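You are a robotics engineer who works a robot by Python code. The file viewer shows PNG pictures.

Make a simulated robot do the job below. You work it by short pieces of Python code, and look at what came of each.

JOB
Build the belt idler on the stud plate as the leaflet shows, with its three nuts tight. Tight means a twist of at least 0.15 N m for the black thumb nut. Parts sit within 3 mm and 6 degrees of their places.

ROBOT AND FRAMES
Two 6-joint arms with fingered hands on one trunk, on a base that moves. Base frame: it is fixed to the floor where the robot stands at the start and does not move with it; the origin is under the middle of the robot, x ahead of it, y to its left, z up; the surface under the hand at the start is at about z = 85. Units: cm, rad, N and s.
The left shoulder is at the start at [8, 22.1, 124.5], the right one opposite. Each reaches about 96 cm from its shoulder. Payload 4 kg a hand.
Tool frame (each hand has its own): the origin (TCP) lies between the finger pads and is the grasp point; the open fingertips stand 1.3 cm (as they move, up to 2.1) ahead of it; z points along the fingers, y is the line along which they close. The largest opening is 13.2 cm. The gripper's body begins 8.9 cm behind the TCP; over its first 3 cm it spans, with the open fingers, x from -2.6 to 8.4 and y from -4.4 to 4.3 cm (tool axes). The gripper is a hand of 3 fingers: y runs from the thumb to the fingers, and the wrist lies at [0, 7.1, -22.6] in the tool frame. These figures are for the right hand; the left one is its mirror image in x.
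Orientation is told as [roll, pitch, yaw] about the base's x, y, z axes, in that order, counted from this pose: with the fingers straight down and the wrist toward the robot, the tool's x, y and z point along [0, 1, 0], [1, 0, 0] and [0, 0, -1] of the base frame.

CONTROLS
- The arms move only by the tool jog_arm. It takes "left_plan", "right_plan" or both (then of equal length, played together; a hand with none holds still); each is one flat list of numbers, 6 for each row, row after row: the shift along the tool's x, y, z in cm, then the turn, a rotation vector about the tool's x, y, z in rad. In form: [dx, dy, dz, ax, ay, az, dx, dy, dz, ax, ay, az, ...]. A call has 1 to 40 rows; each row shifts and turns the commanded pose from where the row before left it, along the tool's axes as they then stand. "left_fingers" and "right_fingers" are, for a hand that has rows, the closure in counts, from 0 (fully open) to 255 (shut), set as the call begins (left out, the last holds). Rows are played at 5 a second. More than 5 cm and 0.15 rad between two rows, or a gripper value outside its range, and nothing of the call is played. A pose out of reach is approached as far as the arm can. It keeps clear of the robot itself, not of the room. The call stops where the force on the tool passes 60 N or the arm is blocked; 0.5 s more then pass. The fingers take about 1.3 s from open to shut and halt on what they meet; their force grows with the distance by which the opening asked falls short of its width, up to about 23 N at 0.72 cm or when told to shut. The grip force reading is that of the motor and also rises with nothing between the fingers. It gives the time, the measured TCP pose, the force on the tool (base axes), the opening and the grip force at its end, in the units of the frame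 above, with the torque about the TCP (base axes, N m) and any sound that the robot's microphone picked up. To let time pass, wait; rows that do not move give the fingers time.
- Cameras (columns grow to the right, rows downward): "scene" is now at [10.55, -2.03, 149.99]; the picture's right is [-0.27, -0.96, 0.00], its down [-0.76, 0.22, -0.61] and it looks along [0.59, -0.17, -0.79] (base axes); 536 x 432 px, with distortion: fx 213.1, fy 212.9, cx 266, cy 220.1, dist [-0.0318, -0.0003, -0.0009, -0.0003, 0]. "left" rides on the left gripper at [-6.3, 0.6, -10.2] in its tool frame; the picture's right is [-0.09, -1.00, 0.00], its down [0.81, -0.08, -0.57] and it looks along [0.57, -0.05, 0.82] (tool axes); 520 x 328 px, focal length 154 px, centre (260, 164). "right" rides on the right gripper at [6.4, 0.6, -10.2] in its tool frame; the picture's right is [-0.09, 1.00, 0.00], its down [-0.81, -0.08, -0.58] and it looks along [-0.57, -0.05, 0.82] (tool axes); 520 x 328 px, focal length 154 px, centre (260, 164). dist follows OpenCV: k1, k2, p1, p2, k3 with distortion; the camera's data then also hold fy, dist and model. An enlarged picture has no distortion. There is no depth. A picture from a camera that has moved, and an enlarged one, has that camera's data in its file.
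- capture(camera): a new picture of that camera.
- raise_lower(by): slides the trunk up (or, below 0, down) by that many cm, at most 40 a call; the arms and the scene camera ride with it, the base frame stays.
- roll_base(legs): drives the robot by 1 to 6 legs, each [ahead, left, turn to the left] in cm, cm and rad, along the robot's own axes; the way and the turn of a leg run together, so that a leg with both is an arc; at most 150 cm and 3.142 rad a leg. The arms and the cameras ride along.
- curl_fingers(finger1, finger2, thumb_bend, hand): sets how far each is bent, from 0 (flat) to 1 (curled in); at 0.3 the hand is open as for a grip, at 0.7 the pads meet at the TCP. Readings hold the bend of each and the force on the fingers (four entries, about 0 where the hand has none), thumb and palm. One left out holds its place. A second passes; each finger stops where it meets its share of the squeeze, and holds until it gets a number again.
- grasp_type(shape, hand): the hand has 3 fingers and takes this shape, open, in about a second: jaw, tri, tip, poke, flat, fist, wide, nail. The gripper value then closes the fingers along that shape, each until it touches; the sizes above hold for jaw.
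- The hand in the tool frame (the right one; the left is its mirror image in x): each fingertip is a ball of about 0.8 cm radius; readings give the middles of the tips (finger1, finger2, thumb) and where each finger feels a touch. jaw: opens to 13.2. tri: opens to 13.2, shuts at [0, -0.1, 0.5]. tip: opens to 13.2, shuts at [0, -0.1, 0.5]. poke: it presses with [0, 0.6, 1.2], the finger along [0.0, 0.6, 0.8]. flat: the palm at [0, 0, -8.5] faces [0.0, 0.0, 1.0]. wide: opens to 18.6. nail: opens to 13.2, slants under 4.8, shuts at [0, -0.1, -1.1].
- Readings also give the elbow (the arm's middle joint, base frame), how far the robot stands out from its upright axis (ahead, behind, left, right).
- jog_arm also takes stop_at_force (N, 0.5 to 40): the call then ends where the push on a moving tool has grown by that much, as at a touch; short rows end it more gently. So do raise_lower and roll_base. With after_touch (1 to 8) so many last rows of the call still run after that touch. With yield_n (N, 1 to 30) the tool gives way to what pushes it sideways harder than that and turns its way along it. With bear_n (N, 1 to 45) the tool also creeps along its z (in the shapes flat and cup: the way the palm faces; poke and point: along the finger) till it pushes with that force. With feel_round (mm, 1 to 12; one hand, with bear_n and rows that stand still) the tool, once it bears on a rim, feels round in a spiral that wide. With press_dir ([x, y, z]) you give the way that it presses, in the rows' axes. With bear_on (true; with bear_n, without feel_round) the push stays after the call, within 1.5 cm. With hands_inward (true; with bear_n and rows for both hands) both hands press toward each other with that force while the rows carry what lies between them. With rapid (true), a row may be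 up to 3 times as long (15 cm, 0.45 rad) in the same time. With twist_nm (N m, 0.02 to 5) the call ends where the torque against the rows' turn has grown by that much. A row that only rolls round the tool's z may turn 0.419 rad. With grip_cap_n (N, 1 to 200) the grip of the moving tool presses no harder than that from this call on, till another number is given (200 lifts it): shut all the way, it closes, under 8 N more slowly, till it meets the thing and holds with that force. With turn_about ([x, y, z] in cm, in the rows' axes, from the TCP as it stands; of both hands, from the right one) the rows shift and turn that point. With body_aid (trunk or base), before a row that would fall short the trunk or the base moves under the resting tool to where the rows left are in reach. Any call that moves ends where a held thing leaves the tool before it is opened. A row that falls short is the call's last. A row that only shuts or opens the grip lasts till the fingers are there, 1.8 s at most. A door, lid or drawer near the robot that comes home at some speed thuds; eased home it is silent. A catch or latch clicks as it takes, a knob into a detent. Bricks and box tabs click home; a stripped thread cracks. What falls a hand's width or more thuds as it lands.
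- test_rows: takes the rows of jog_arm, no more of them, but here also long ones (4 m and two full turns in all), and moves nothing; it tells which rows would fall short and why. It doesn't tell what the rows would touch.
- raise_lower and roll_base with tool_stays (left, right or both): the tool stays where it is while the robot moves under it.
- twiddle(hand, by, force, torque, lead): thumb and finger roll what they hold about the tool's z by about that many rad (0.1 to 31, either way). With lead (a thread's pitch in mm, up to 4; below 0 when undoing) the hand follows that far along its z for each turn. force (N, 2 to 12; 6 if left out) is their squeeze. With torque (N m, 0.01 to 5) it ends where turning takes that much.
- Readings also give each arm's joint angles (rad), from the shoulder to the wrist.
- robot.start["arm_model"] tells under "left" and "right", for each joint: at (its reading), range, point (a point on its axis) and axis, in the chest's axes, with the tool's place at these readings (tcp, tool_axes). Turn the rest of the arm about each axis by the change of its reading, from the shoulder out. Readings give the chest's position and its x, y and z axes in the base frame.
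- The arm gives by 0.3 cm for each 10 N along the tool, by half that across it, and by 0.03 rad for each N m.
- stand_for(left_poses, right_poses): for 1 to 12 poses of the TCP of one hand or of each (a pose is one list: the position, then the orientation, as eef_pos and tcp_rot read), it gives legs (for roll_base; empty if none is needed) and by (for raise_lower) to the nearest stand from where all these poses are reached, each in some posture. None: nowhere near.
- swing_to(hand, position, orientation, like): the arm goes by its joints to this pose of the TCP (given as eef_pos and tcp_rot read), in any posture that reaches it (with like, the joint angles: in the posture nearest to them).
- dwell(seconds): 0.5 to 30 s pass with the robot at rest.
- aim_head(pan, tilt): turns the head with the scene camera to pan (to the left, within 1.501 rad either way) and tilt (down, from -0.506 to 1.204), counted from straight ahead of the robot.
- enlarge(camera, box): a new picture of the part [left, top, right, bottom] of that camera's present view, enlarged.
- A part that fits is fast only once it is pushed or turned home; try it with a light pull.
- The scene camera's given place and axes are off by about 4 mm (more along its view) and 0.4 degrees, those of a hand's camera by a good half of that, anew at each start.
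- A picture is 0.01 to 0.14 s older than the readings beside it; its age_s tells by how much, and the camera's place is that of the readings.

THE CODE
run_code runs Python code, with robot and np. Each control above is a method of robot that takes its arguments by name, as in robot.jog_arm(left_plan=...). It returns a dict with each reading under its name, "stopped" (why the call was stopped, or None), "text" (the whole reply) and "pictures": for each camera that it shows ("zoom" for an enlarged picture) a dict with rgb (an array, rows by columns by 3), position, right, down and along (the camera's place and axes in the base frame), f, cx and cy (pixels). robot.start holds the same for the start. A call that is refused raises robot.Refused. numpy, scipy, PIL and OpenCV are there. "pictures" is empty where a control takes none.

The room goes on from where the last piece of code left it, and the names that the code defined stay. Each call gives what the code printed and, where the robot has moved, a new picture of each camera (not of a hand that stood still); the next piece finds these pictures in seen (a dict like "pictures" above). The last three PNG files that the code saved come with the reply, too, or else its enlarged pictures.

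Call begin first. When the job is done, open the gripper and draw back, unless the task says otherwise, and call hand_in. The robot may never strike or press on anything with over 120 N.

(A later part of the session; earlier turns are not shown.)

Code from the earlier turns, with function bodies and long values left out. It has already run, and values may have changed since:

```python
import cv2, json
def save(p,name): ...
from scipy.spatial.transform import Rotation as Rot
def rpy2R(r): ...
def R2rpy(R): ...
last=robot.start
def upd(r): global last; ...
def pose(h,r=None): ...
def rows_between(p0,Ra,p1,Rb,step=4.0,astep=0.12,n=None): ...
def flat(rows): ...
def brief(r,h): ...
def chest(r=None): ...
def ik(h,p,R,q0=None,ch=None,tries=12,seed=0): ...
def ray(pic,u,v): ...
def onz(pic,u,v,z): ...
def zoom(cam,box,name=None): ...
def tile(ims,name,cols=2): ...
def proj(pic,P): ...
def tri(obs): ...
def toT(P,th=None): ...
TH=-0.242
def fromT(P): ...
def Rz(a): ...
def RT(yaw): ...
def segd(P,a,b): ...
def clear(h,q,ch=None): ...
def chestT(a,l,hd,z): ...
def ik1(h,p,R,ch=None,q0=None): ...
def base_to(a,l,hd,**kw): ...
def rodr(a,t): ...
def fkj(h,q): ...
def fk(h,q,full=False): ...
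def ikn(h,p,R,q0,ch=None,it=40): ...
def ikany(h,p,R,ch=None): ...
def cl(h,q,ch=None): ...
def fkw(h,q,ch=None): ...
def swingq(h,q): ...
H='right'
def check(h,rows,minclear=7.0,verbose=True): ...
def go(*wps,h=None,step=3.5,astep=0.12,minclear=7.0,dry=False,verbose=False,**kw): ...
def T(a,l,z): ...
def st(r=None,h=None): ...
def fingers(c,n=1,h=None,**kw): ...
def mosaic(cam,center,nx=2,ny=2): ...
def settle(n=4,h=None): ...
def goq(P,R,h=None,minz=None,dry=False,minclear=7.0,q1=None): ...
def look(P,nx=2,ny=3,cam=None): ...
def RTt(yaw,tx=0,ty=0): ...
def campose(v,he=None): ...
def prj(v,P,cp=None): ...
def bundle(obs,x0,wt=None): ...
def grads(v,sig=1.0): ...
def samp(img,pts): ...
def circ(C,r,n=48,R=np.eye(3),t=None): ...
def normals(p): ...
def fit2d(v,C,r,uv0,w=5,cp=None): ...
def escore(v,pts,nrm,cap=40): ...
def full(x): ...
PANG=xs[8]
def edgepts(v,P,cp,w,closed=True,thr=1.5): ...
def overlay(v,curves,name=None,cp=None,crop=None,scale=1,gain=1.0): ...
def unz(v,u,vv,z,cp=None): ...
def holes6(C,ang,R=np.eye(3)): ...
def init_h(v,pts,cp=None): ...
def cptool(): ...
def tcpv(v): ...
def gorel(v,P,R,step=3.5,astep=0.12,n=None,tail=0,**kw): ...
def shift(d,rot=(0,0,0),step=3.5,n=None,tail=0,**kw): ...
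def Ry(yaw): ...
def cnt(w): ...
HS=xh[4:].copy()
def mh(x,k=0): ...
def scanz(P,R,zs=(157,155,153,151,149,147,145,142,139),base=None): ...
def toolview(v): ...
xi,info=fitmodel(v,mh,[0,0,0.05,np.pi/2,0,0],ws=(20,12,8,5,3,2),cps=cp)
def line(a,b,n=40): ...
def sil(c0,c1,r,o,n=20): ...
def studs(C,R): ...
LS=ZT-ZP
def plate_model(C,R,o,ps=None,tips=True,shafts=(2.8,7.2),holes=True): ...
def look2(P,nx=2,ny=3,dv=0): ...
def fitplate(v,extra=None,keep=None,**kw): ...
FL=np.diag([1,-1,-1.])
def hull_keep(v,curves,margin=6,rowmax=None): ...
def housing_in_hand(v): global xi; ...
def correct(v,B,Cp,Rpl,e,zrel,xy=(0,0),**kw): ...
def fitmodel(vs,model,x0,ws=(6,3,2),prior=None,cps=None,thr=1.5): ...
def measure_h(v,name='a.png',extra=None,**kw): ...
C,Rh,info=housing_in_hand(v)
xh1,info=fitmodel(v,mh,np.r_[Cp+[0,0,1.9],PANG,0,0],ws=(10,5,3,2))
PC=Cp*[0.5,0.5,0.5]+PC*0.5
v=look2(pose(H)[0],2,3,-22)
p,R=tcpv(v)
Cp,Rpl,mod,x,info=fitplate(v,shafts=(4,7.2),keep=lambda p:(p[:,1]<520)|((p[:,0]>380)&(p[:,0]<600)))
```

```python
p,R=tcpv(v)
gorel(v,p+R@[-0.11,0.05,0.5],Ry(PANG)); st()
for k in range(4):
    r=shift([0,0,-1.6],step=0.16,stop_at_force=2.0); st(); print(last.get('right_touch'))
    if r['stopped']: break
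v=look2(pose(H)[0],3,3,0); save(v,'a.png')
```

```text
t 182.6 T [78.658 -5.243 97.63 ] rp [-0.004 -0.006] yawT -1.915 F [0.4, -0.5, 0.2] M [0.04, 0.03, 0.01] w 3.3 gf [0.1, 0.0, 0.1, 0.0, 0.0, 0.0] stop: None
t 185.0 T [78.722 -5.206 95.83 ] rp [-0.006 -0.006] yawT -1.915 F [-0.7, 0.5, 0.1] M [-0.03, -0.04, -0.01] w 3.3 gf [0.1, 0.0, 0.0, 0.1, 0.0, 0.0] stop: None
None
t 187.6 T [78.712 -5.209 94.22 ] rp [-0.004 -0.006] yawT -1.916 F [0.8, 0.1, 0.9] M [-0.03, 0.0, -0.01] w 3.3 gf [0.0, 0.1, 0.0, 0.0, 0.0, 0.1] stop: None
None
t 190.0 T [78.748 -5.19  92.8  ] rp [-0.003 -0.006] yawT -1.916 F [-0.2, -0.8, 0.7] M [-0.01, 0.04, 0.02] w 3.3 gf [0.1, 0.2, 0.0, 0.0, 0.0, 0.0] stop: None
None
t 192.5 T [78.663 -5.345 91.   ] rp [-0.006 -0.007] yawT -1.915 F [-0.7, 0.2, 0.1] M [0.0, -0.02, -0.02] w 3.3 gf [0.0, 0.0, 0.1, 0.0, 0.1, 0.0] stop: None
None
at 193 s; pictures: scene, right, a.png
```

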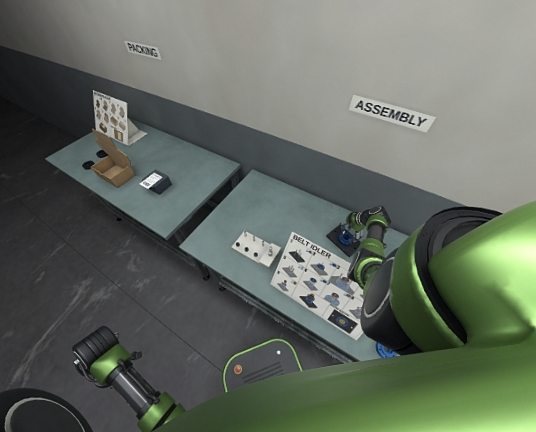

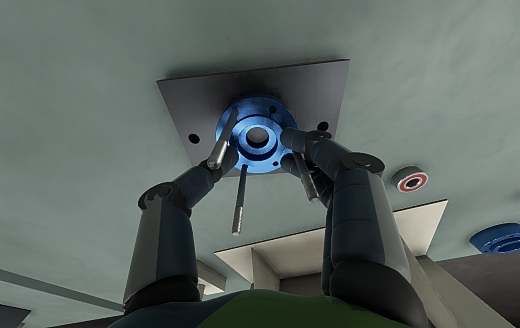

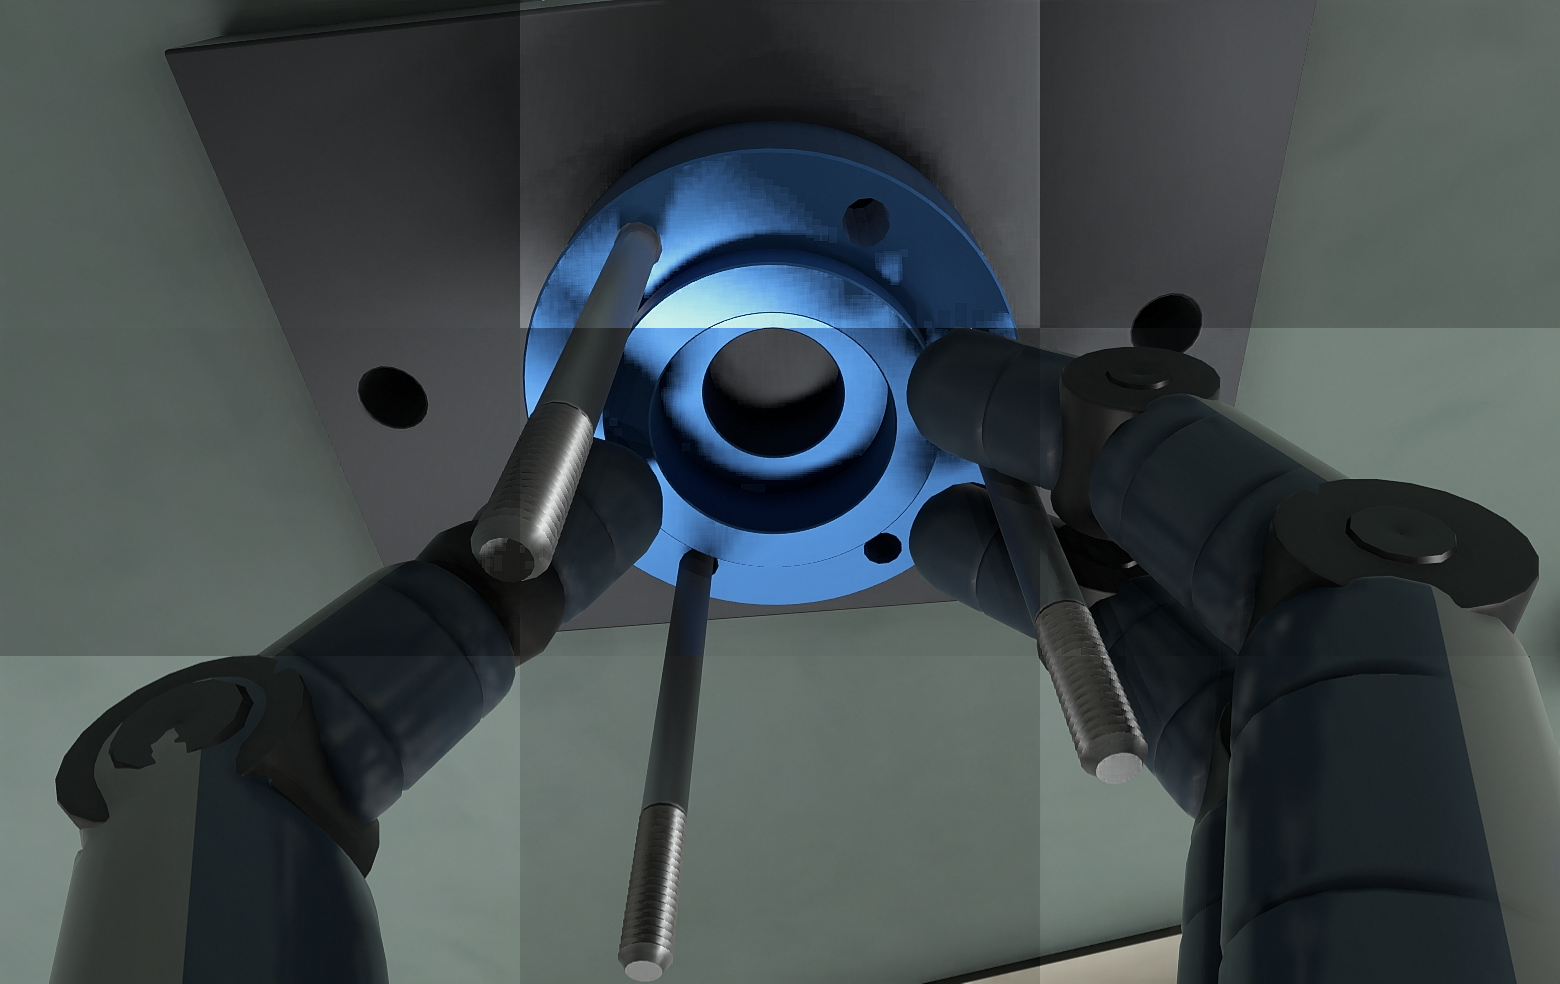

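```python
r=shift([0,0,9.5],step=0.8,stop_at_force=6); st()
def scanbase(P,yaws,bases,zs=(158,155,152,149,146,143,140,137),ups=(0,5,11),top=6):
    out=[]
    for b in bases:
        for yaw in yaws:
            for z in zs:
                ch=chestT(*b,z); q0=ikany(H,np.array(P)+[0,0,ups[0]],RT(yaw),ch)
                if q0 is None or q0[3]<0.5: continue
                qs=[q0]; ok=True
                for u in ups[1:]:
                    q,o=ikn(H,np.array(P)+[0,0,u],RT(yaw),qs[-1],ch); qs.append(q); ok&=o
                if not ok or max(abs(q[5]) for q in qs)>1.93 or abs(q0[0])>1.8: continue
                c=[clear(H,q,ch) for q in qs]
                out.append((round(float(min(min(k['fore'],k['up']-2,k['hand']-1,k['cam']+2) for k in c)),1),b,yaw,z,q0)); break
    out.sort(key=lambda t:-t[0])
    for o in out[:top]: print(o)
print('b1'); scanbase(T(91.3,-37.6,86.4),[-1.9,-2.2],[(2,l,0.9) for l in (-25,-35,-45)])
print('b2'); scanbase(T(63.4,-20.6,86.4),[-0.6,-0.9,-1.2,-1.5],[(a,l,0.9) for a in (2,-4) for l in (-35,-45,-55)])
```

```text
t 197.4 T [ 78.597  -5.618 100.43 ] rp [-0.003 -0.004] yawT -1.917 F [0.5, -1.0, 0.5] M [0.0, 0.05, 0.0] w 3.3 gf [0.1, 0.0, 0.1, 0.0, 0.1, 0.0] stop: None
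b1
(21.0, (2, -45, 0.9), -1.9, 137, array([ 0.773,  0.911,  0.   ,  0.532,  0.672, -1.183,  1.848]))
(20.7, (2, -45, 0.9), -2.2, 140, array([ 0.754,  0.838,  0.   ,  0.583,  0.585, -0.978,  2.123]))
(15.7, (2, -35, 0.9), -1.9, 137, array([ 0.926,  0.873,  0.   ,  0.606,  0.687, -1.307,  1.747]))
(15.2, (2, -35, 0.9), -2.2, 140, array([ 0.912,  0.794,  0.   ,  0.666,  0.627, -1.1  ,  2.   ]))
(10.6, (2, -25, 0.9), -2.2, 140, array([ 1.069,  0.853,  0.   ,  0.554,  0.68 , -1.152,  1.827]))
b2
(10.1, (2, -55, 0.9), -0.6, 149, array([ 0.199,  0.732,  0.   ,  0.505,  0.671, -1.483,  1.154]))
(10.0, (2, -55, 0.9), -0.9, 149, array([ 0.204,  0.603,  0.   ,  0.74 ,  0.713, -1.382,  1.443]))
(9.7, (2, -55, 0.9), -1.2, 152, array([ 0.197,  0.557,  0.   ,  0.727,  0.732, -1.141,  1.635]))
(9.2, (-4, -55, 0.9), -0.9, 143, array([ 0.266,  0.757,  0.   ,  0.644,  0.702, -1.466,  1.434]))
(9.0, (-4, -55, 0.9), -1.2, 146, array([ 0.262,  0.688,  0.   ,  0.68 ,  0.713, -1.246,  1.644]))
(8.9, (2, -45, 0.9), -0.9, 158, array([ 0.355,  0.523,  0.   ,  0.588,  0.722, -1.301,  1.177]))
at 197 s; pictures: scene, right
```

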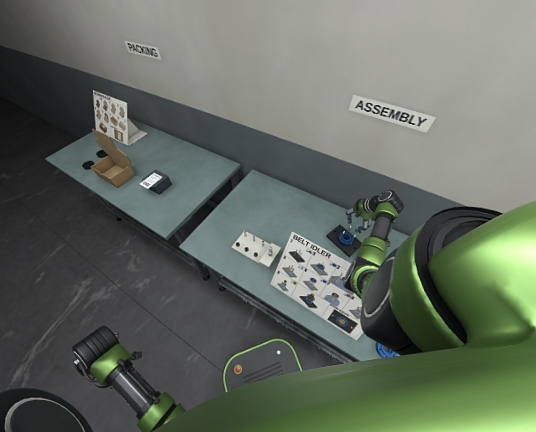

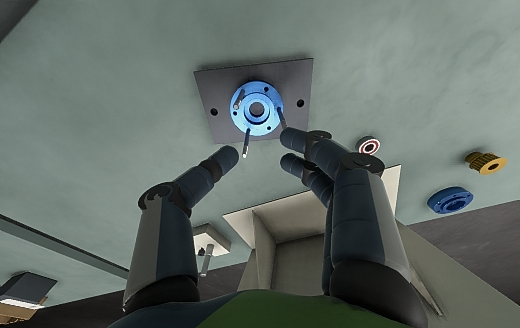

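```python
go((T(79,-5.5,104),None),right_fingers=cnt(6.0))
r=base_to(1.3,-42,0.9)
go((T(89.5,-37.6,113),RT(-2.2)),verbose=True); st()
r=upd(robot.raise_lower(by=-18.3)); st(); print(chest()[0])
go((T(91.3,-37.6,92),RT(-2.2)),verbose=True); st()
vb=look2(T(91.3,-37.6,86),2,2); save(vb,'a.png')
```

```text
base [  2.003 -43.333] 0.913 None
check True {'up': 28.4, 'fore': 26.5, 'hand': 33.6, 'fing': 33.3, 'cam': 34.0} q [ 0.8    0.708  0.     1.083  0.509 -1.31   2.304]
t 202.9 T [ 89.705 -37.351 113.13 ] rp [0.001 0.001] yawT -2.197 F [0.3, 0.5, -0.7] M [0.0, 0.03, 0.03] w 5.98 gf [0.0, 0.1, 0.1, 0.0, 0.1, 0.1] stop: None
t 205.9 T [ 89.64  -37.295  94.82 ] rp [0.003 0.003] yawT -2.197 F [0.5, 0.0, -0.3] M [-0.01, -0.03, 0.01] w 5.98 gf [0.0, 0.1, 0.1, 0.1, 0.1, 0.1] stop: None
[ -8.33 -42.19 139.77]
check True {'up': 21.3, 'fore': 21.2, 'hand': 39.2, 'fing': 41.9, 'cam': 41.5} q [ 0.807  0.771  0.     0.884  0.535 -1.195  2.227]
t 206.7 T [ 91.438 -37.613  92.29 ] rp [ 0.001 -0.001] yawT -2.206 F [-0.2, -0.2, 0.9] M [-0.01, 0.02, -0.01] w 5.98 gf [0.0, 0.0, 0.1, 0.0, 0.0, 0.1] stop: None
at 207 s; pictures: scene, right, left, a.png
```

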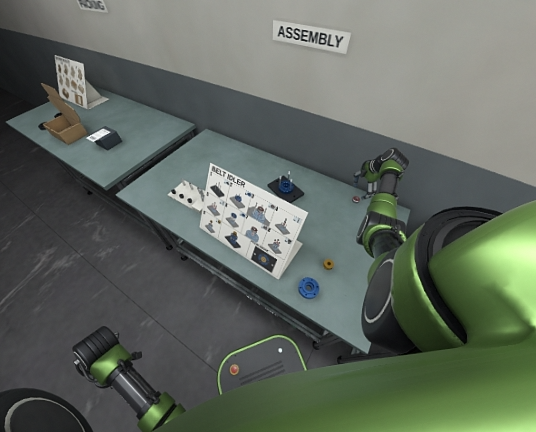

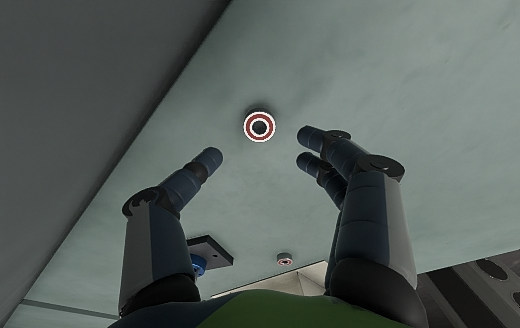

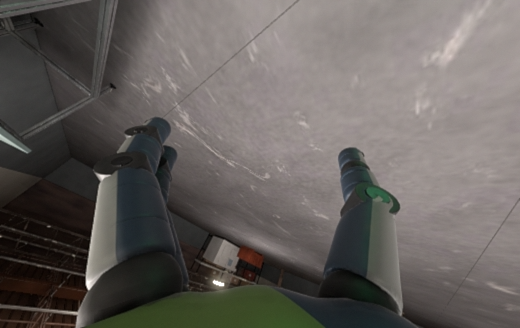

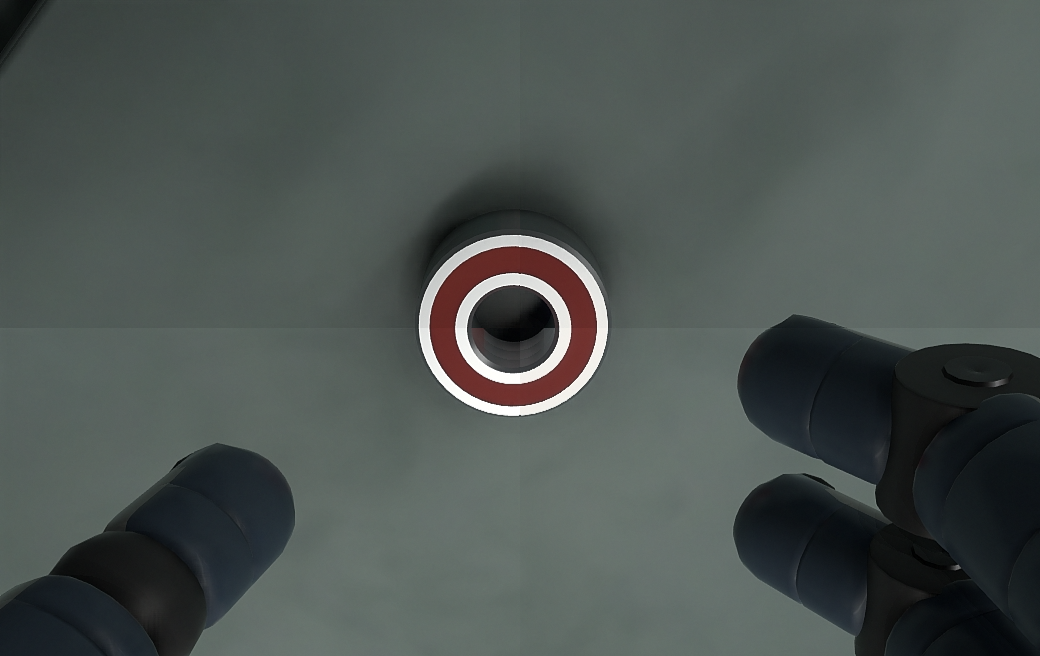

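```python
c0=unz(vb,513.5,327,86.15)
def mb0(x,k=0): return [(circ([x[0],x[1],86.15],r_,72),True) for r_ in x[2:6]]
xb,info=fitmodel(vb,mb0,[c0[0],c0[1],1.73,1.52,1.06,0.83],ws=(5,3,2)); print(xb,info,toT([*xb[:2],0]))
gorel(vb,[xb[0],xb[1],87.2],RT(-2.2),step=1.5,right_fingers=cnt(5.2)); st()
vb2=look2([xb[0],xb[1],86.1],2,2)
BR=xb[2:6].copy()
def mb(x,k=0):
    R=Rot.from_rotvec([x[3],x[4],0]).as_matrix() if len(x)>3 else np.eye(3)
    return [(circ(x[:3],r_,72,R),True) for r_ in BR]
xb2,info=fitmodel(vb2,mb,[xb[0],xb[1],86.15],ws=(14,8,5,3,2)); print(xb2,info,tcpv(vb2)[0])
overlay(vb2,mb(xb2)+[circ(xb2-[0,0,1.1],1.76,60)],'a.png',crop=60,scale=2,gain=1.5)
```

```text
[ 79.725 -58.396   1.73    1.532   1.065   0.844] {'med': 0.02, 'inl': 1.0, 'n': 288} [ 91.396 -37.589   0.   ]
t 208.6 T [ 91.264 -37.615  87.16 ] rp [ 0.001 -0.001] yawT -2.197 F [0.1, 0.0, -0.4] M [-0.01, 0.03, -0.01] w 5.22 gf [0.0, 0.0, 0.0, 0.0, 0.0, 0.1] stop: None
[ 79.7   -58.495  86.327] {'med': 0.0, 'inl': 1.0, 'n': 288} [ 79.578 -58.365  87.244]
at 209 s; pictures: scene, right, a.png
```

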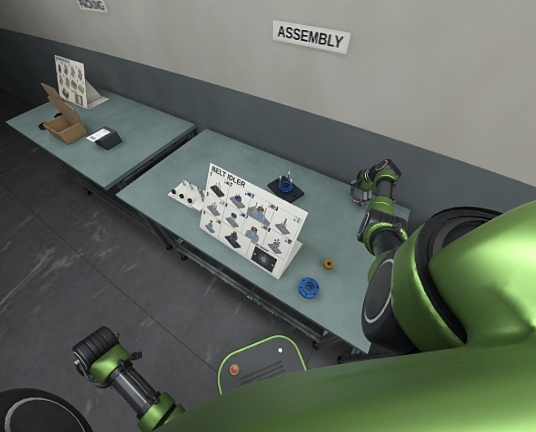

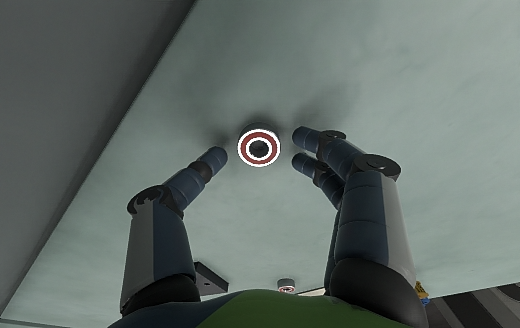

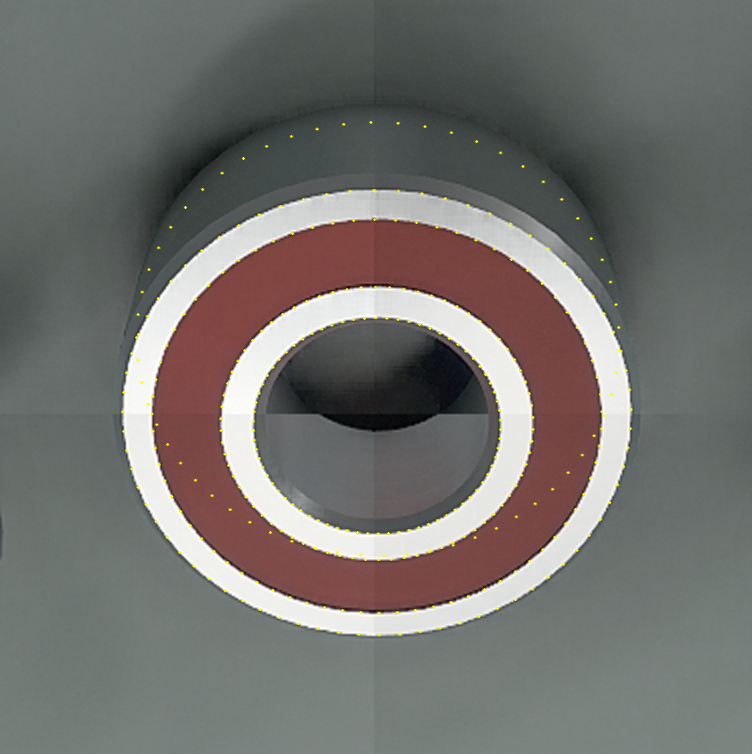

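```python
def overpart(v,C,R,off,z,**kw):
    P=np.array(C,float)-R@np.array([off[0],off[1],0]); P[2]=z
    return gorel(v,P,R,**kw)
overpart(vb2,xb2,RT(-2.2),(0.03,0.12),86.9); st()
r=shift([0,0,-0.9],step=0.07,stop_at_force=2.0); st(); print(last.get('right_touch'))
vb3=look2([xb[0],xb[1],86.1],2,2); st()
p,R=tcpv(vb3)
xb3,info=fitmodel(vb3,mb,xb2,ws=(14,8,5,3,2)); print(xb3,info,p,'in tool',R.T@(xb3-p))
overlay(vb3,mb(xb3)+[circ(xb3-[0,0,1.25],1.8,60),circ(xb3-[0,0,0.07],1.8,60)],'a.png',crop=60,scale=2,gain=1.5)
```

```text
t 209.7 T [ 91.489 -37.611  86.79 ] rp [ 0.001 -0.001] yawT -2.197 F [0.8, 0.2, 0.2] M [-0.01, 0.03, 0.01] w 5.22 gf [0.1, 0.0, 0.1, 0.0, 0.0, 0.0] stop: None
STOPPED stopped in row 8 (right hand): the force on the tool changed by as much as was asked; the commanded pose now lies on the row's line, as far along as the tool got
t 211.8 T [ 91.399 -37.664  86.43 ] rp [0.001 0.   ] yawT -2.197 F [-0.2, 0.0, 1.3] M [0.03, -0.05, -0.02] w 5.22 gf [0.0, 0.2, 0.0, 0.0, 1.4, 0.1] stop: stopped in row 8 (right hand): the force on the tool changed by as much as was asked; the commanded pose now lies on the row's line, as far along as the tool got
[None, None, [-0.02, -3.76, 1.36]]
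t 212.3 T [ 91.392 -37.676  86.41 ] rp [0.001 0.   ] yawT -2.197 F [-0.7, 0.5, 2.6] M [0.0, 0.08, -0.01] w 5.28 gf [0.1, 1.6, 0.0, 0.0, 0.1, 0.0] stop: None
[ 79.613 -58.385  86.294] {'med': 0.24, 'inl': 1.0, 'n': 288} [ 79.592 -58.43   86.468] in tool [-0.021 -0.046  0.174]
at 212 s; pictures: scene, right, a.png
```

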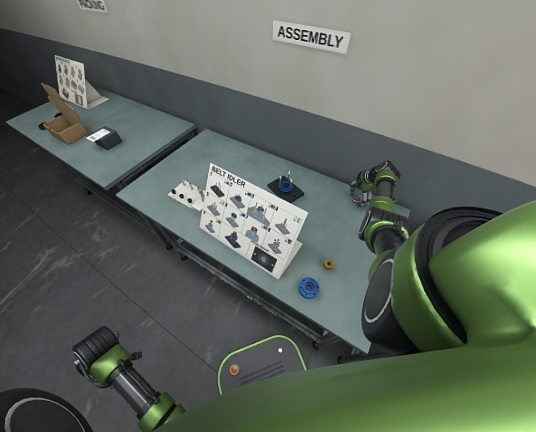

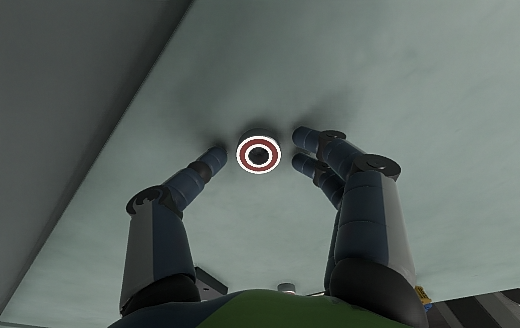

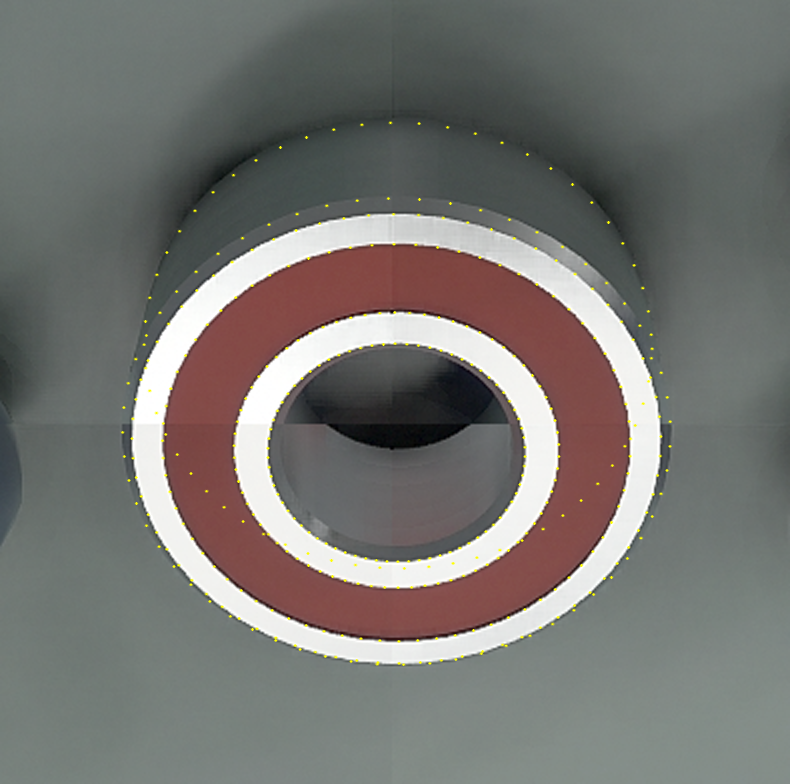

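```python
BR=BR*0.99; BRO=1.783; BH=1.3
r=upd(robot.jog_arm(right_plan=[-0.03,-0.13,-0.15,0,0,0,0,0,0,0,0,0])); st()
r=fingers(255,grip_cap_n=10); st(); print(r['right_fingertips'],r.get('right_touch'))
r=shift([0,0,2.4],step=0.5); st()
v=look2(pose(H)[0],2,2); cp=toolview(v)
xbi,info=fitmodel(v,mb,[0,-0.1,-0.2,0,0],ws=(20,12,8,5,3,2),cps=cp); print(xbi,info)
overlay(v,mb(xbi),'a.png',cp=cp,gain=1.5)
```

```text
t 213.2 T [ 91.63  -37.679  86.52 ] rp [ 0.001 -0.001] yawT -2.197 F [-0.2, 0.4, 0.6] M [-0.01, 0.05, -0.02] w 5.23 gf [0.1, 0.0, 0.1, 0.1, 0.0, 0.0] stop: None
t 214.8 T [ 91.639 -37.677  86.53 ] rp [ 0.001 -0.001] yawT -2.197 F [1.0, 0.1, -0.3] M [0.0, 0.0, -0.01] w 2.98 gf [2.9, 3.6, 0.0, 0.0, 6.6, 0.1] stop: None
[[1.33, 2.32, 0.45], [-1.18, 2.33, 0.5], [-0.01, -2.07, 0.28]] [[0.79, 1.82, 0.55], [-0.81, 1.71, 0.49], [-0.06, -1.48, 0.43]]
t 216.4 T [ 91.412 -37.589  88.98 ] rp [ 0.002 -0.   ] yawT -2.197 F [0.4, 0.2, -0.5] M [0.0, -0.02, 0.02] w 2.88 gf [4.1, 4.9, 0.1, 0.0, 9.0, 0.0] stop: None
[ 0.035 -0.249 -0.176  0.021  0.008] {'med': 0.24, 'inl': 1.0, 'n': 276}
at 217 s; pictures: scene, right, a.png
```

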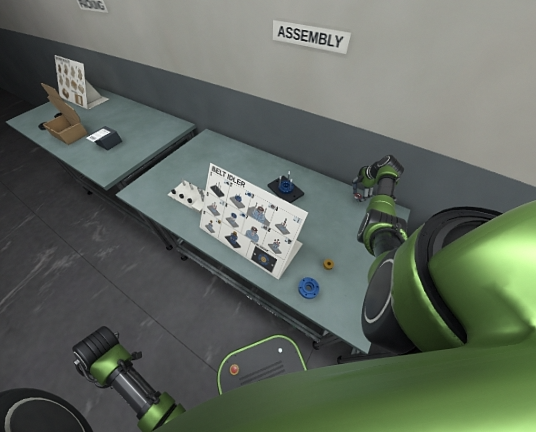

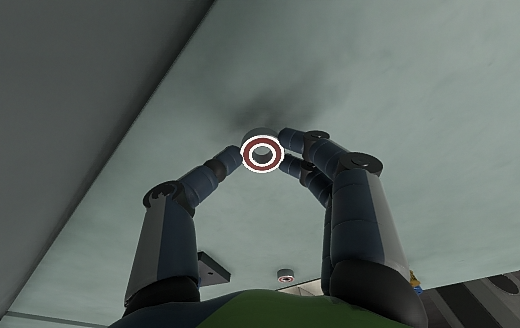

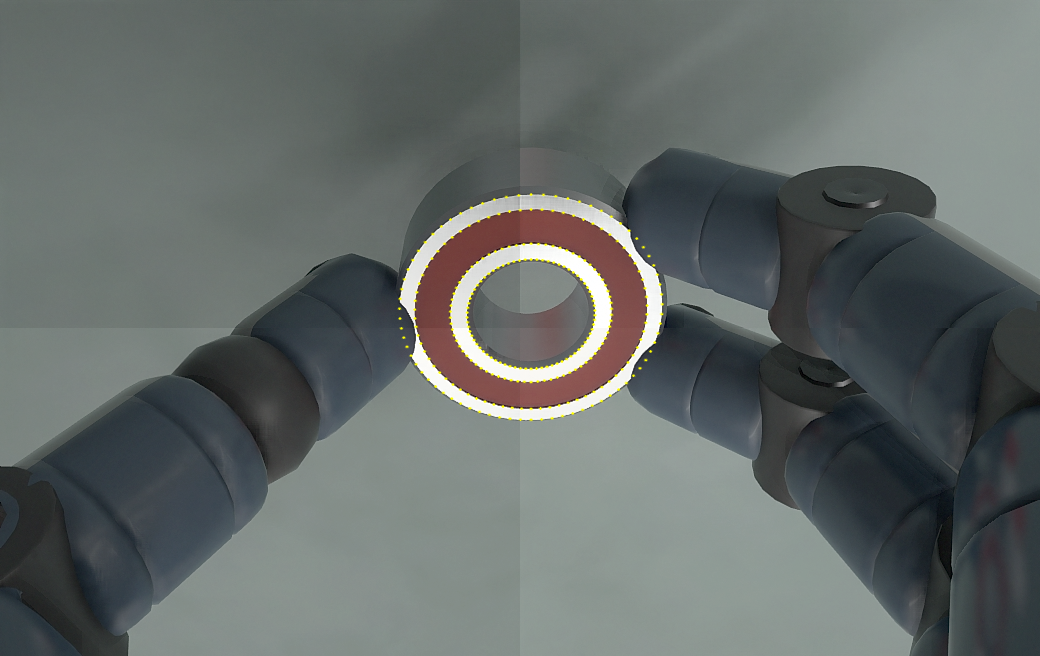

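```python
r=upd(robot.raise_lower(by=157.9-chest()[0][2])); st()
go((T(79,-43,104),Ry(PANG)),step=2.5)
def base_fine(a,l,hd,tol=0.5):
    for k in range(3):
        x,y,h=last['robot x, y, heading']; P=toT([x,y,0])
        if abs(P[0]-a)<tol and abs(P[1]-l)<3*tol and abs(h-TH-hd)<0.02: break
        base_to(a,l,hd)
base_to(0.5,-5.3,0.9); base_fine(1.1,-5.3,0.9); print(chest()[0])
go(([PC[0],PC[1],99.0],Ry(PANG)),step=2.5); st()
def part_in_hand(v,model,x):
    cp=toolview(v); x,info=fitmodel(v,model,x,ws=(10,5,3,2),cps=cp)
    p,R=tcpv(v); return x,p+R@FL@x[:3],R@FL@Rot.from_rotvec([x[3],x[4],0]).as_matrix(),info
def finger_hulls(v):
    """rough outlines of the three fingers in the picture"""
    p,R=tcpv(v); out=[]
    for t in last[H+'_fingertips']:
        t=np.array(t); s=np.sign(t[1]); kn=np.array([t[0],s*max(5.6,abs(t[1])+1.5),-2.6]); mid=np.array([t[0],t[1]+s*2.0,t[2]-0.9]); rt=np.array([t[0],s*3.6,-8.3])
        for a,b,ra,rb in ((t,mid,0.95,1.15),(mid,kn,1.15,1.45),(kn,rt,1.45,1.45)):
            pts=np.concatenate([c+r_*SPH for c,r_ in ((a,ra),(b,rb))])@R.T+p
            out.append(cv2.convexHull(prj(v,pts).astype(np.float32)))
    return out
SPH=np.random.RandomState(0).randn(150,3); SPH/=np.linalg.norm(SPH,axis=1)[:,None]
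def occl_keep(v,solids=(),margin=5):
    hs=finger_hulls(v)+[cv2.convexHull(np.concatenate([prj(v,c) for c in s]).astype(np.float32)) for s in solids]
    Hh,W=v['rgb'].shape[:2]; mask=np.zeros((Hh,W),np.uint8)
    for h_ in hs: cv2.fillConvexPoly(mask,np.round(h_).astype(np.int32),1)
    mask=cv2.dilate(mask,np.ones((2*margin+1,2*margin+1),np.uint8))
    def keep(p):
        k=(p[:,0]>3)&(p[:,0]<W-4)&(p[:,1]>3)&(p[:,1]<Hh-4)
        ii=np.clip(np.round(p).astype(int),0,[W-1,Hh-1]); return k&(mask[ii[:,1],ii[:,0]]==0)
    return keep
def cyl(C,R,r,h): return [circ(C,r,40,R),circ(C-h*R[:,2],r,40,R)]
H1=np.array([0.043,0.024,1.8])
def extra_h1(C,R,o):
    c=C+R@H1; Z=R[:,2]
    return [(circ(h,HS[0],24,R),True) for h in holes6(c,0.005,R)[1::2]]+[(circ(c,HS[1],120,R),True),(circ(c+Z*HS[2],HS[3],90,R),True),(circ(c+Z*HS[2],HS[4],90,R),True)]
def measure_b(v,name='a.png',extra=extra_h1,**kw):
    global xbi
    xbi,C,Rb,info=part_in_hand(v,mb,xbi)
    Cp,Rpl,mod,x,info2=fitplate(v,keep=occl_keep(v,[cyl(C,Rb,BRO,BH)]),extra=extra,**kw)
    B=C-BH*Rb[:,2]; rel=Rpl.T@(B-Cp); z=Rpl.T@Rb[:,2]; p,R=tcpv(v); yv=Rpl.T@R[:,1]
    e=np.array([-z[1],z[0],np.arctan2(yv[1],yv[0])])
    print('hand',xbi,info,'plate',x,info2); print('bearing bottom in plate frame',rel,'tilt/turn',e,'s3 in tool',(studs(Cp,Rpl)[2]+Rpl[:,2]*np.clip((p-Cp)[2],0,LS)-p)@R)
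    overlay(v,mod+[circ(C,BR[0],60,Rb)],name,gain=1.3)
    return B,Rb,Cp,Rpl,rel,e
v=look2(pose(H)[0],2,3,-22); B,Rb,Cp,Rpl,rel,e=measure_b(v,shafts=(4,7.2))
```

```text
t 219.7 T [ 91.553 -37.534 107.26 ] rp [ 0.001 -0.001] yawT -2.197 F [0.0, -0.8, -0.8] M [0.01, -0.02, 0.03] w 2.88 gf [4.2, 5.2, 0.0, 0.0, 9.2, 0.0] stop: None
base [ 0.456 -4.935] 0.911 None
base [ 1.178 -5.148] 0.899 None
[  0.17  -5.42 157.71]
t 227.4 T [78.608 -5.121 98.92 ] rp [ 0.002 -0.002] yawT -1.919 F [-0.3, 0.1, -0.5] M [0.01, 0.0, 0.0] w 2.81 gf [4.8, 4.2, 0.0, 0.0, 8.7, 0.0] stop: None
hand [ 0.03  -0.181 -0.2   -0.008  0.005] {'med': 0.22, 'inl': 1.0, 'n': 278} plate [-0.036  0.055 -0.008 -0.     0.001  0.   ] {'med': 0.25, 'inl': 0.9, 'n': 549}
bearing bottom in plate frame [ 0.153 -0.118 10.659] tilt/turn [ 0.    -0.008  0.001] s3 in tool [0.131 3.144 3.083]
at 228 s; pictures: scene, right, left, a.png
```

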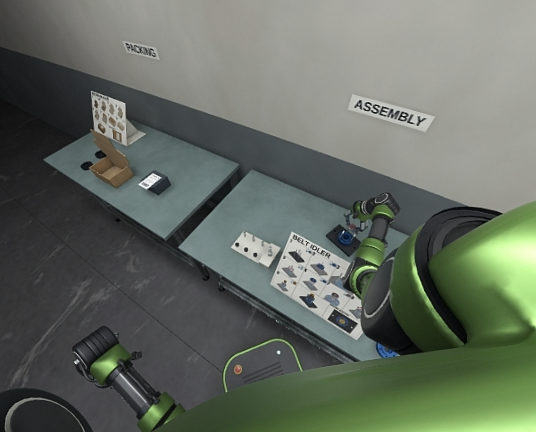

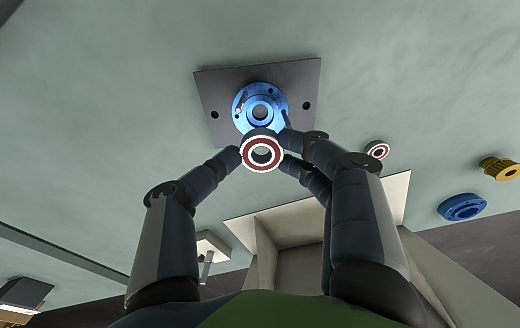

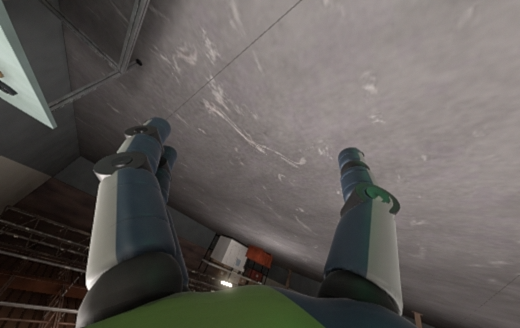

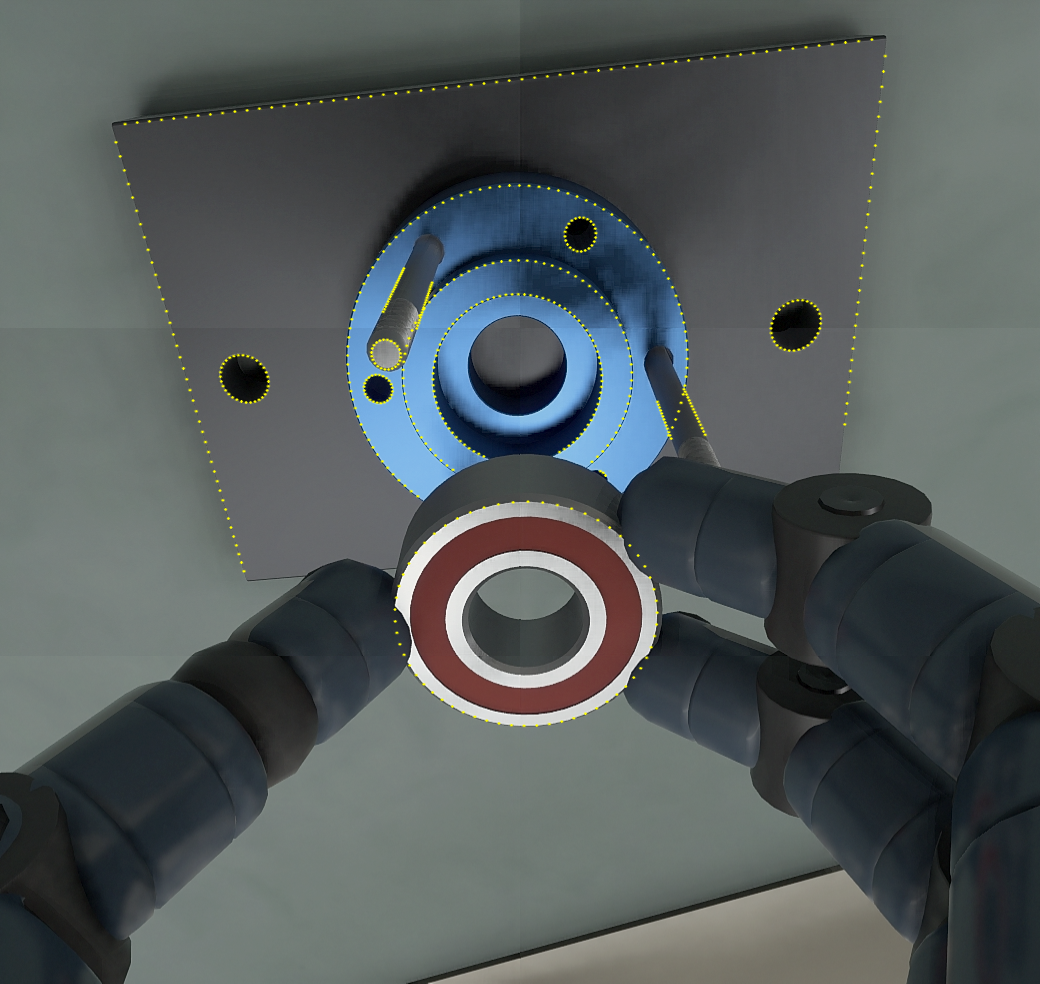

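```python
correct(v,B,Cp,Rpl,e*0,9.3,xy=H1[:2],step=0.5); st()
v=look2(pose(H)[0],2,3,-22); B,Rb,Cp,Rpl,rel,e=measure_b(v,shafts=(4,7.2))
r=correct(v,B,Cp,Rpl,e*0,6.0,xy=H1[:2],step=0.2,stop_at_force=2.5); st()
if not r['stopped']:
    v=look2(pose(H)[0],2,3,-22); B,Rb,Cp,Rpl,rel,e=measure_b(v,shafts=(4,7.2))
    r=correct(v,B,Cp,Rpl,e*0,3.0,xy=H1[:2],step=0.2,stop_at_force=2.5); st()
v=look2(pose(H)[0],2,3,-15); B,Rb,Cp,Rpl,rel,e=measure_b(v,shafts=(4,7.2))
```

```text
t 229.0 T [78.875 -4.994 97.65 ] rp [0.006 0.   ] yawT -1.916 F [-0.5, 0.0, -1.7] M [-0.01, -0.02, -0.01] w 2.78 gf [5.2, 3.9, 0.0, 0.1, 8.7, 0.1] stop: None
hand [ 0.018 -0.227 -0.199  0.017 -0.035] {'med': 0.24, 'inl': 0.99, 'n': 280} plate [ 0.066 -0.03  -0.036  0.     0.    -0.001] {'med': 0.25, 'inl': 0.91, 'n': 503}
bearing bottom in plate frame [0.046 0.163 9.471] tilt/turn [0.04  0.017 0.001] s3 in tool [-0.104  3.267  1.891]
t 233.6 T [78.72  -5.032 94.22 ] rp [0.006 0.   ] yawT -1.916 F [-0.5, 0.1, -0.6] M [0.01, 0.01, -0.01] w 2.84 gf [3.5, 3.5, 0.0, 0.1, 6.3, 0.0] stop: None
hand [ 0.028 -0.223 -0.209  0.02  -0.007] {'med': 0.23, 'inl': 0.99, 'n': 280} plate [-0.022 -0.007 -0.014  0.     0.    -0.001] {'med': 0.28, 'inl': 0.84, 'n': 440}
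bearing bottom in plate frame [ 0.106 -0.028  5.963] tilt/turn [0.01  0.02  0.002] s3 in tool [0.066 3.198 0.001]
t 237.6 T [78.655 -4.935 91.3  ] rp [ 0.004 -0.002] yawT -1.916 F [0.4, 0.4, -0.3] M [-0.01, 0.02, -0.04] w 2.84 gf [3.7, 3.6, 0.0, 0.0, 6.6, 0.1] stop: None
hand [ 0.03  -0.223 -0.206  0.02  -0.006] {'med': 0.22, 'inl': 0.99, 'n': 278} plate [ 0.003  0.056 -0.076 -0.     0.001 -0.001] {'med': 0.32, 'inl': 0.87, 'n': 347}
bearing bottom in plate frame [ 0.042 -0.08   3.004] tilt/turn [0.01  0.019 0.002] s3 in tool [0.118 3.264 0.004]
at 238 s; pictures: scene, right, a.png
```

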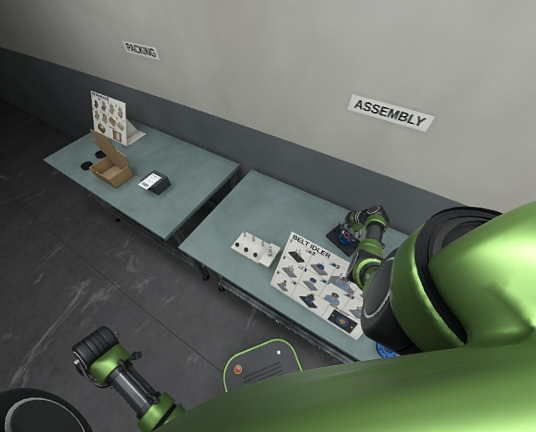

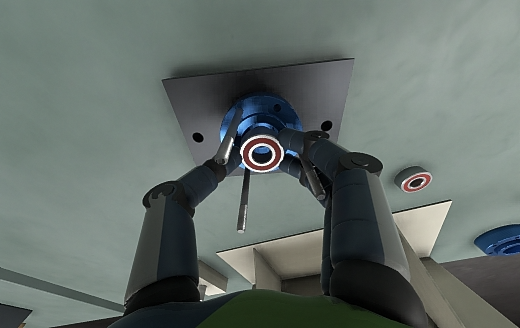

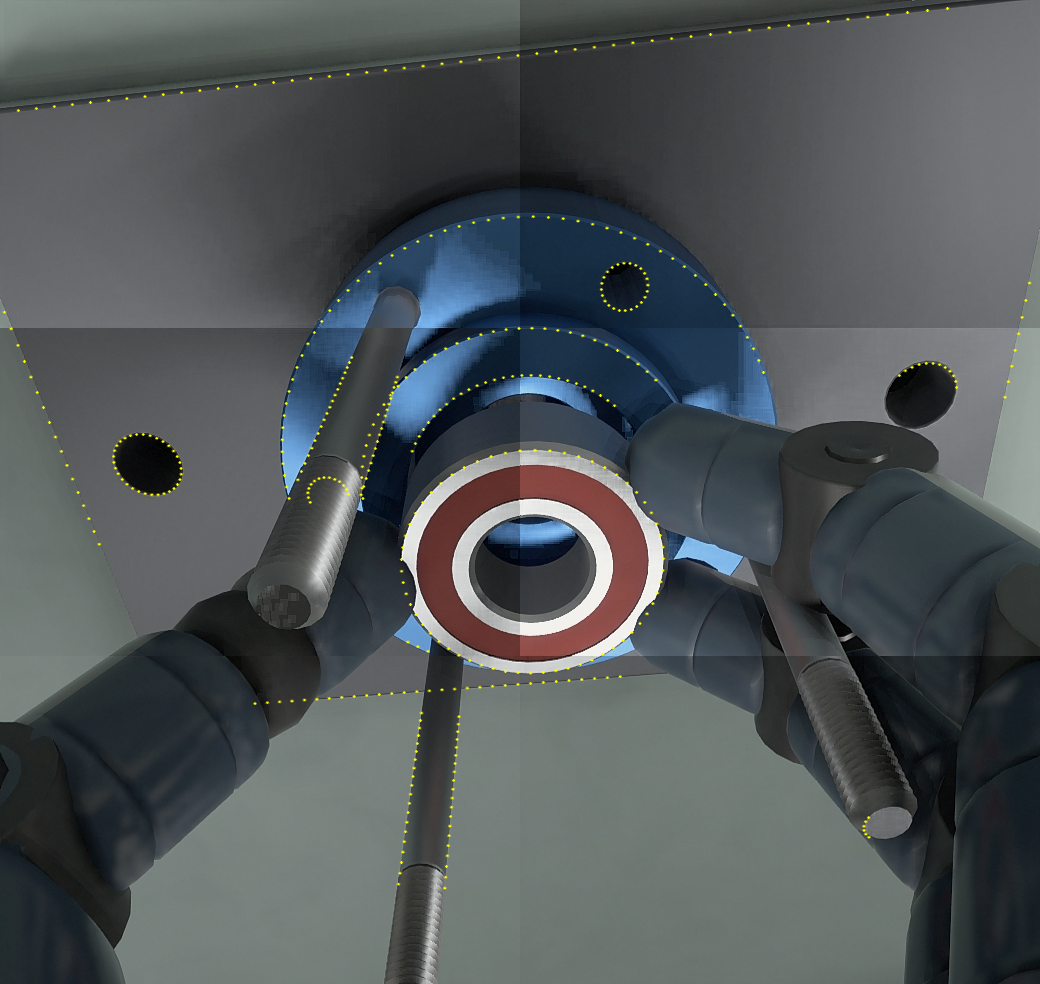

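```python
r=correct(v,B,Cp,Rpl,e*[0.5,0.5,0],2.6,xy=H1[:2],step=0.1,stop_at_force=2.5); st()
v=look2(pose(H)[0],2,3,-15); B,Rb,Cp,Rpl,rel,e=measure_b(v,shafts=(4,7.2))
if np.linalg.norm(rel[:2]-H1[:2])<0.08:
    r=correct(v,B,Cp,Rpl,e*0,1.9,xy=(H1[:2]+rel[:2])/2,step=0.06,stop_at_force=2.5); st(); print(last.get('right_touch'))
    v=look2(pose(H)[0],2,3,-15); B,Rb,Cp,Rpl,rel,e=measure_b(v,shafts=(4,7.2)); st()
```

```text
t 239.4 T [78.861 -4.935 91.05 ] rp [-0.002 -0.011] yawT -1.916 F [-0.1, 1.0, -0.9] M [0.0, 0.01, 0.01] w 2.84 gf [3.4, 3.8, 0.1, 0.1, 6.3, 0.0] stop: None
hand [ 0.03  -0.186 -0.238 -0.008 -0.006] {'med': 0.21, 'inl': 0.99, 'n': 279} plate [ 0.04  -0.056  0.062 -0.     0.001 -0.002] {'med': 0.47, 'inl': 0.74, 'n': 319}
bearing bottom in plate frame [0.01  0.054 2.569] tilt/turn [ 0.004 -0.015  0.005] s3 in tool [-0.034  3.304  0.024]
STOPPED stopped in row 10 (right hand): the force on the tool changed by as much as was asked; the commanded pose now lies on the row's line, as far along as the tool got
t 242.4 T [78.775 -5.09  90.31 ] rp [-0.005 -0.011] yawT -1.915 F [0.7, -1.3, 1.6] M [-0.01, 0.03, 0.01] w 2.83 gf [4.9, 6.4, 0.1, 0.0, 8.9, 0.1] stop: stopped in row 10 (right hand): the force on the tool changed by as much as was asked; the commanded pose now lies on the row's line, as far along as the tool got
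[[0.83, 1.74, 0.38], [-0.91, 1.79, 0.73], [-0.05, -1.46, 0.36]]
hand [ 0.033 -0.19  -0.188 -0.015 -0.012] {'med': 0.02, 'inl': 1.0, 'n': 274} plate [-0.014 -0.059  0.024  0.     0.002 -0.004] {'med': 0.53, 'inl': 0.71, 'n': 301}
bearing bottom in plate frame [ 0.042 -0.007  2.235] tilt/turn [ 0.01  -0.024  0.005] s3 in tool [0.036 3.288 0.028]
t 242.9 T [78.756 -5.136 90.31 ] rp [-0.003 -0.007] yawT -1.916 F [0.1, 0.2, 1.4] M [-0.01, 0.01, 0.01] w 2.82 gf [4.8, 6.6, 0.0, 0.0, 9.3, 0.0] stop: None
at 243 s; pictures: scene, right, a.png
```

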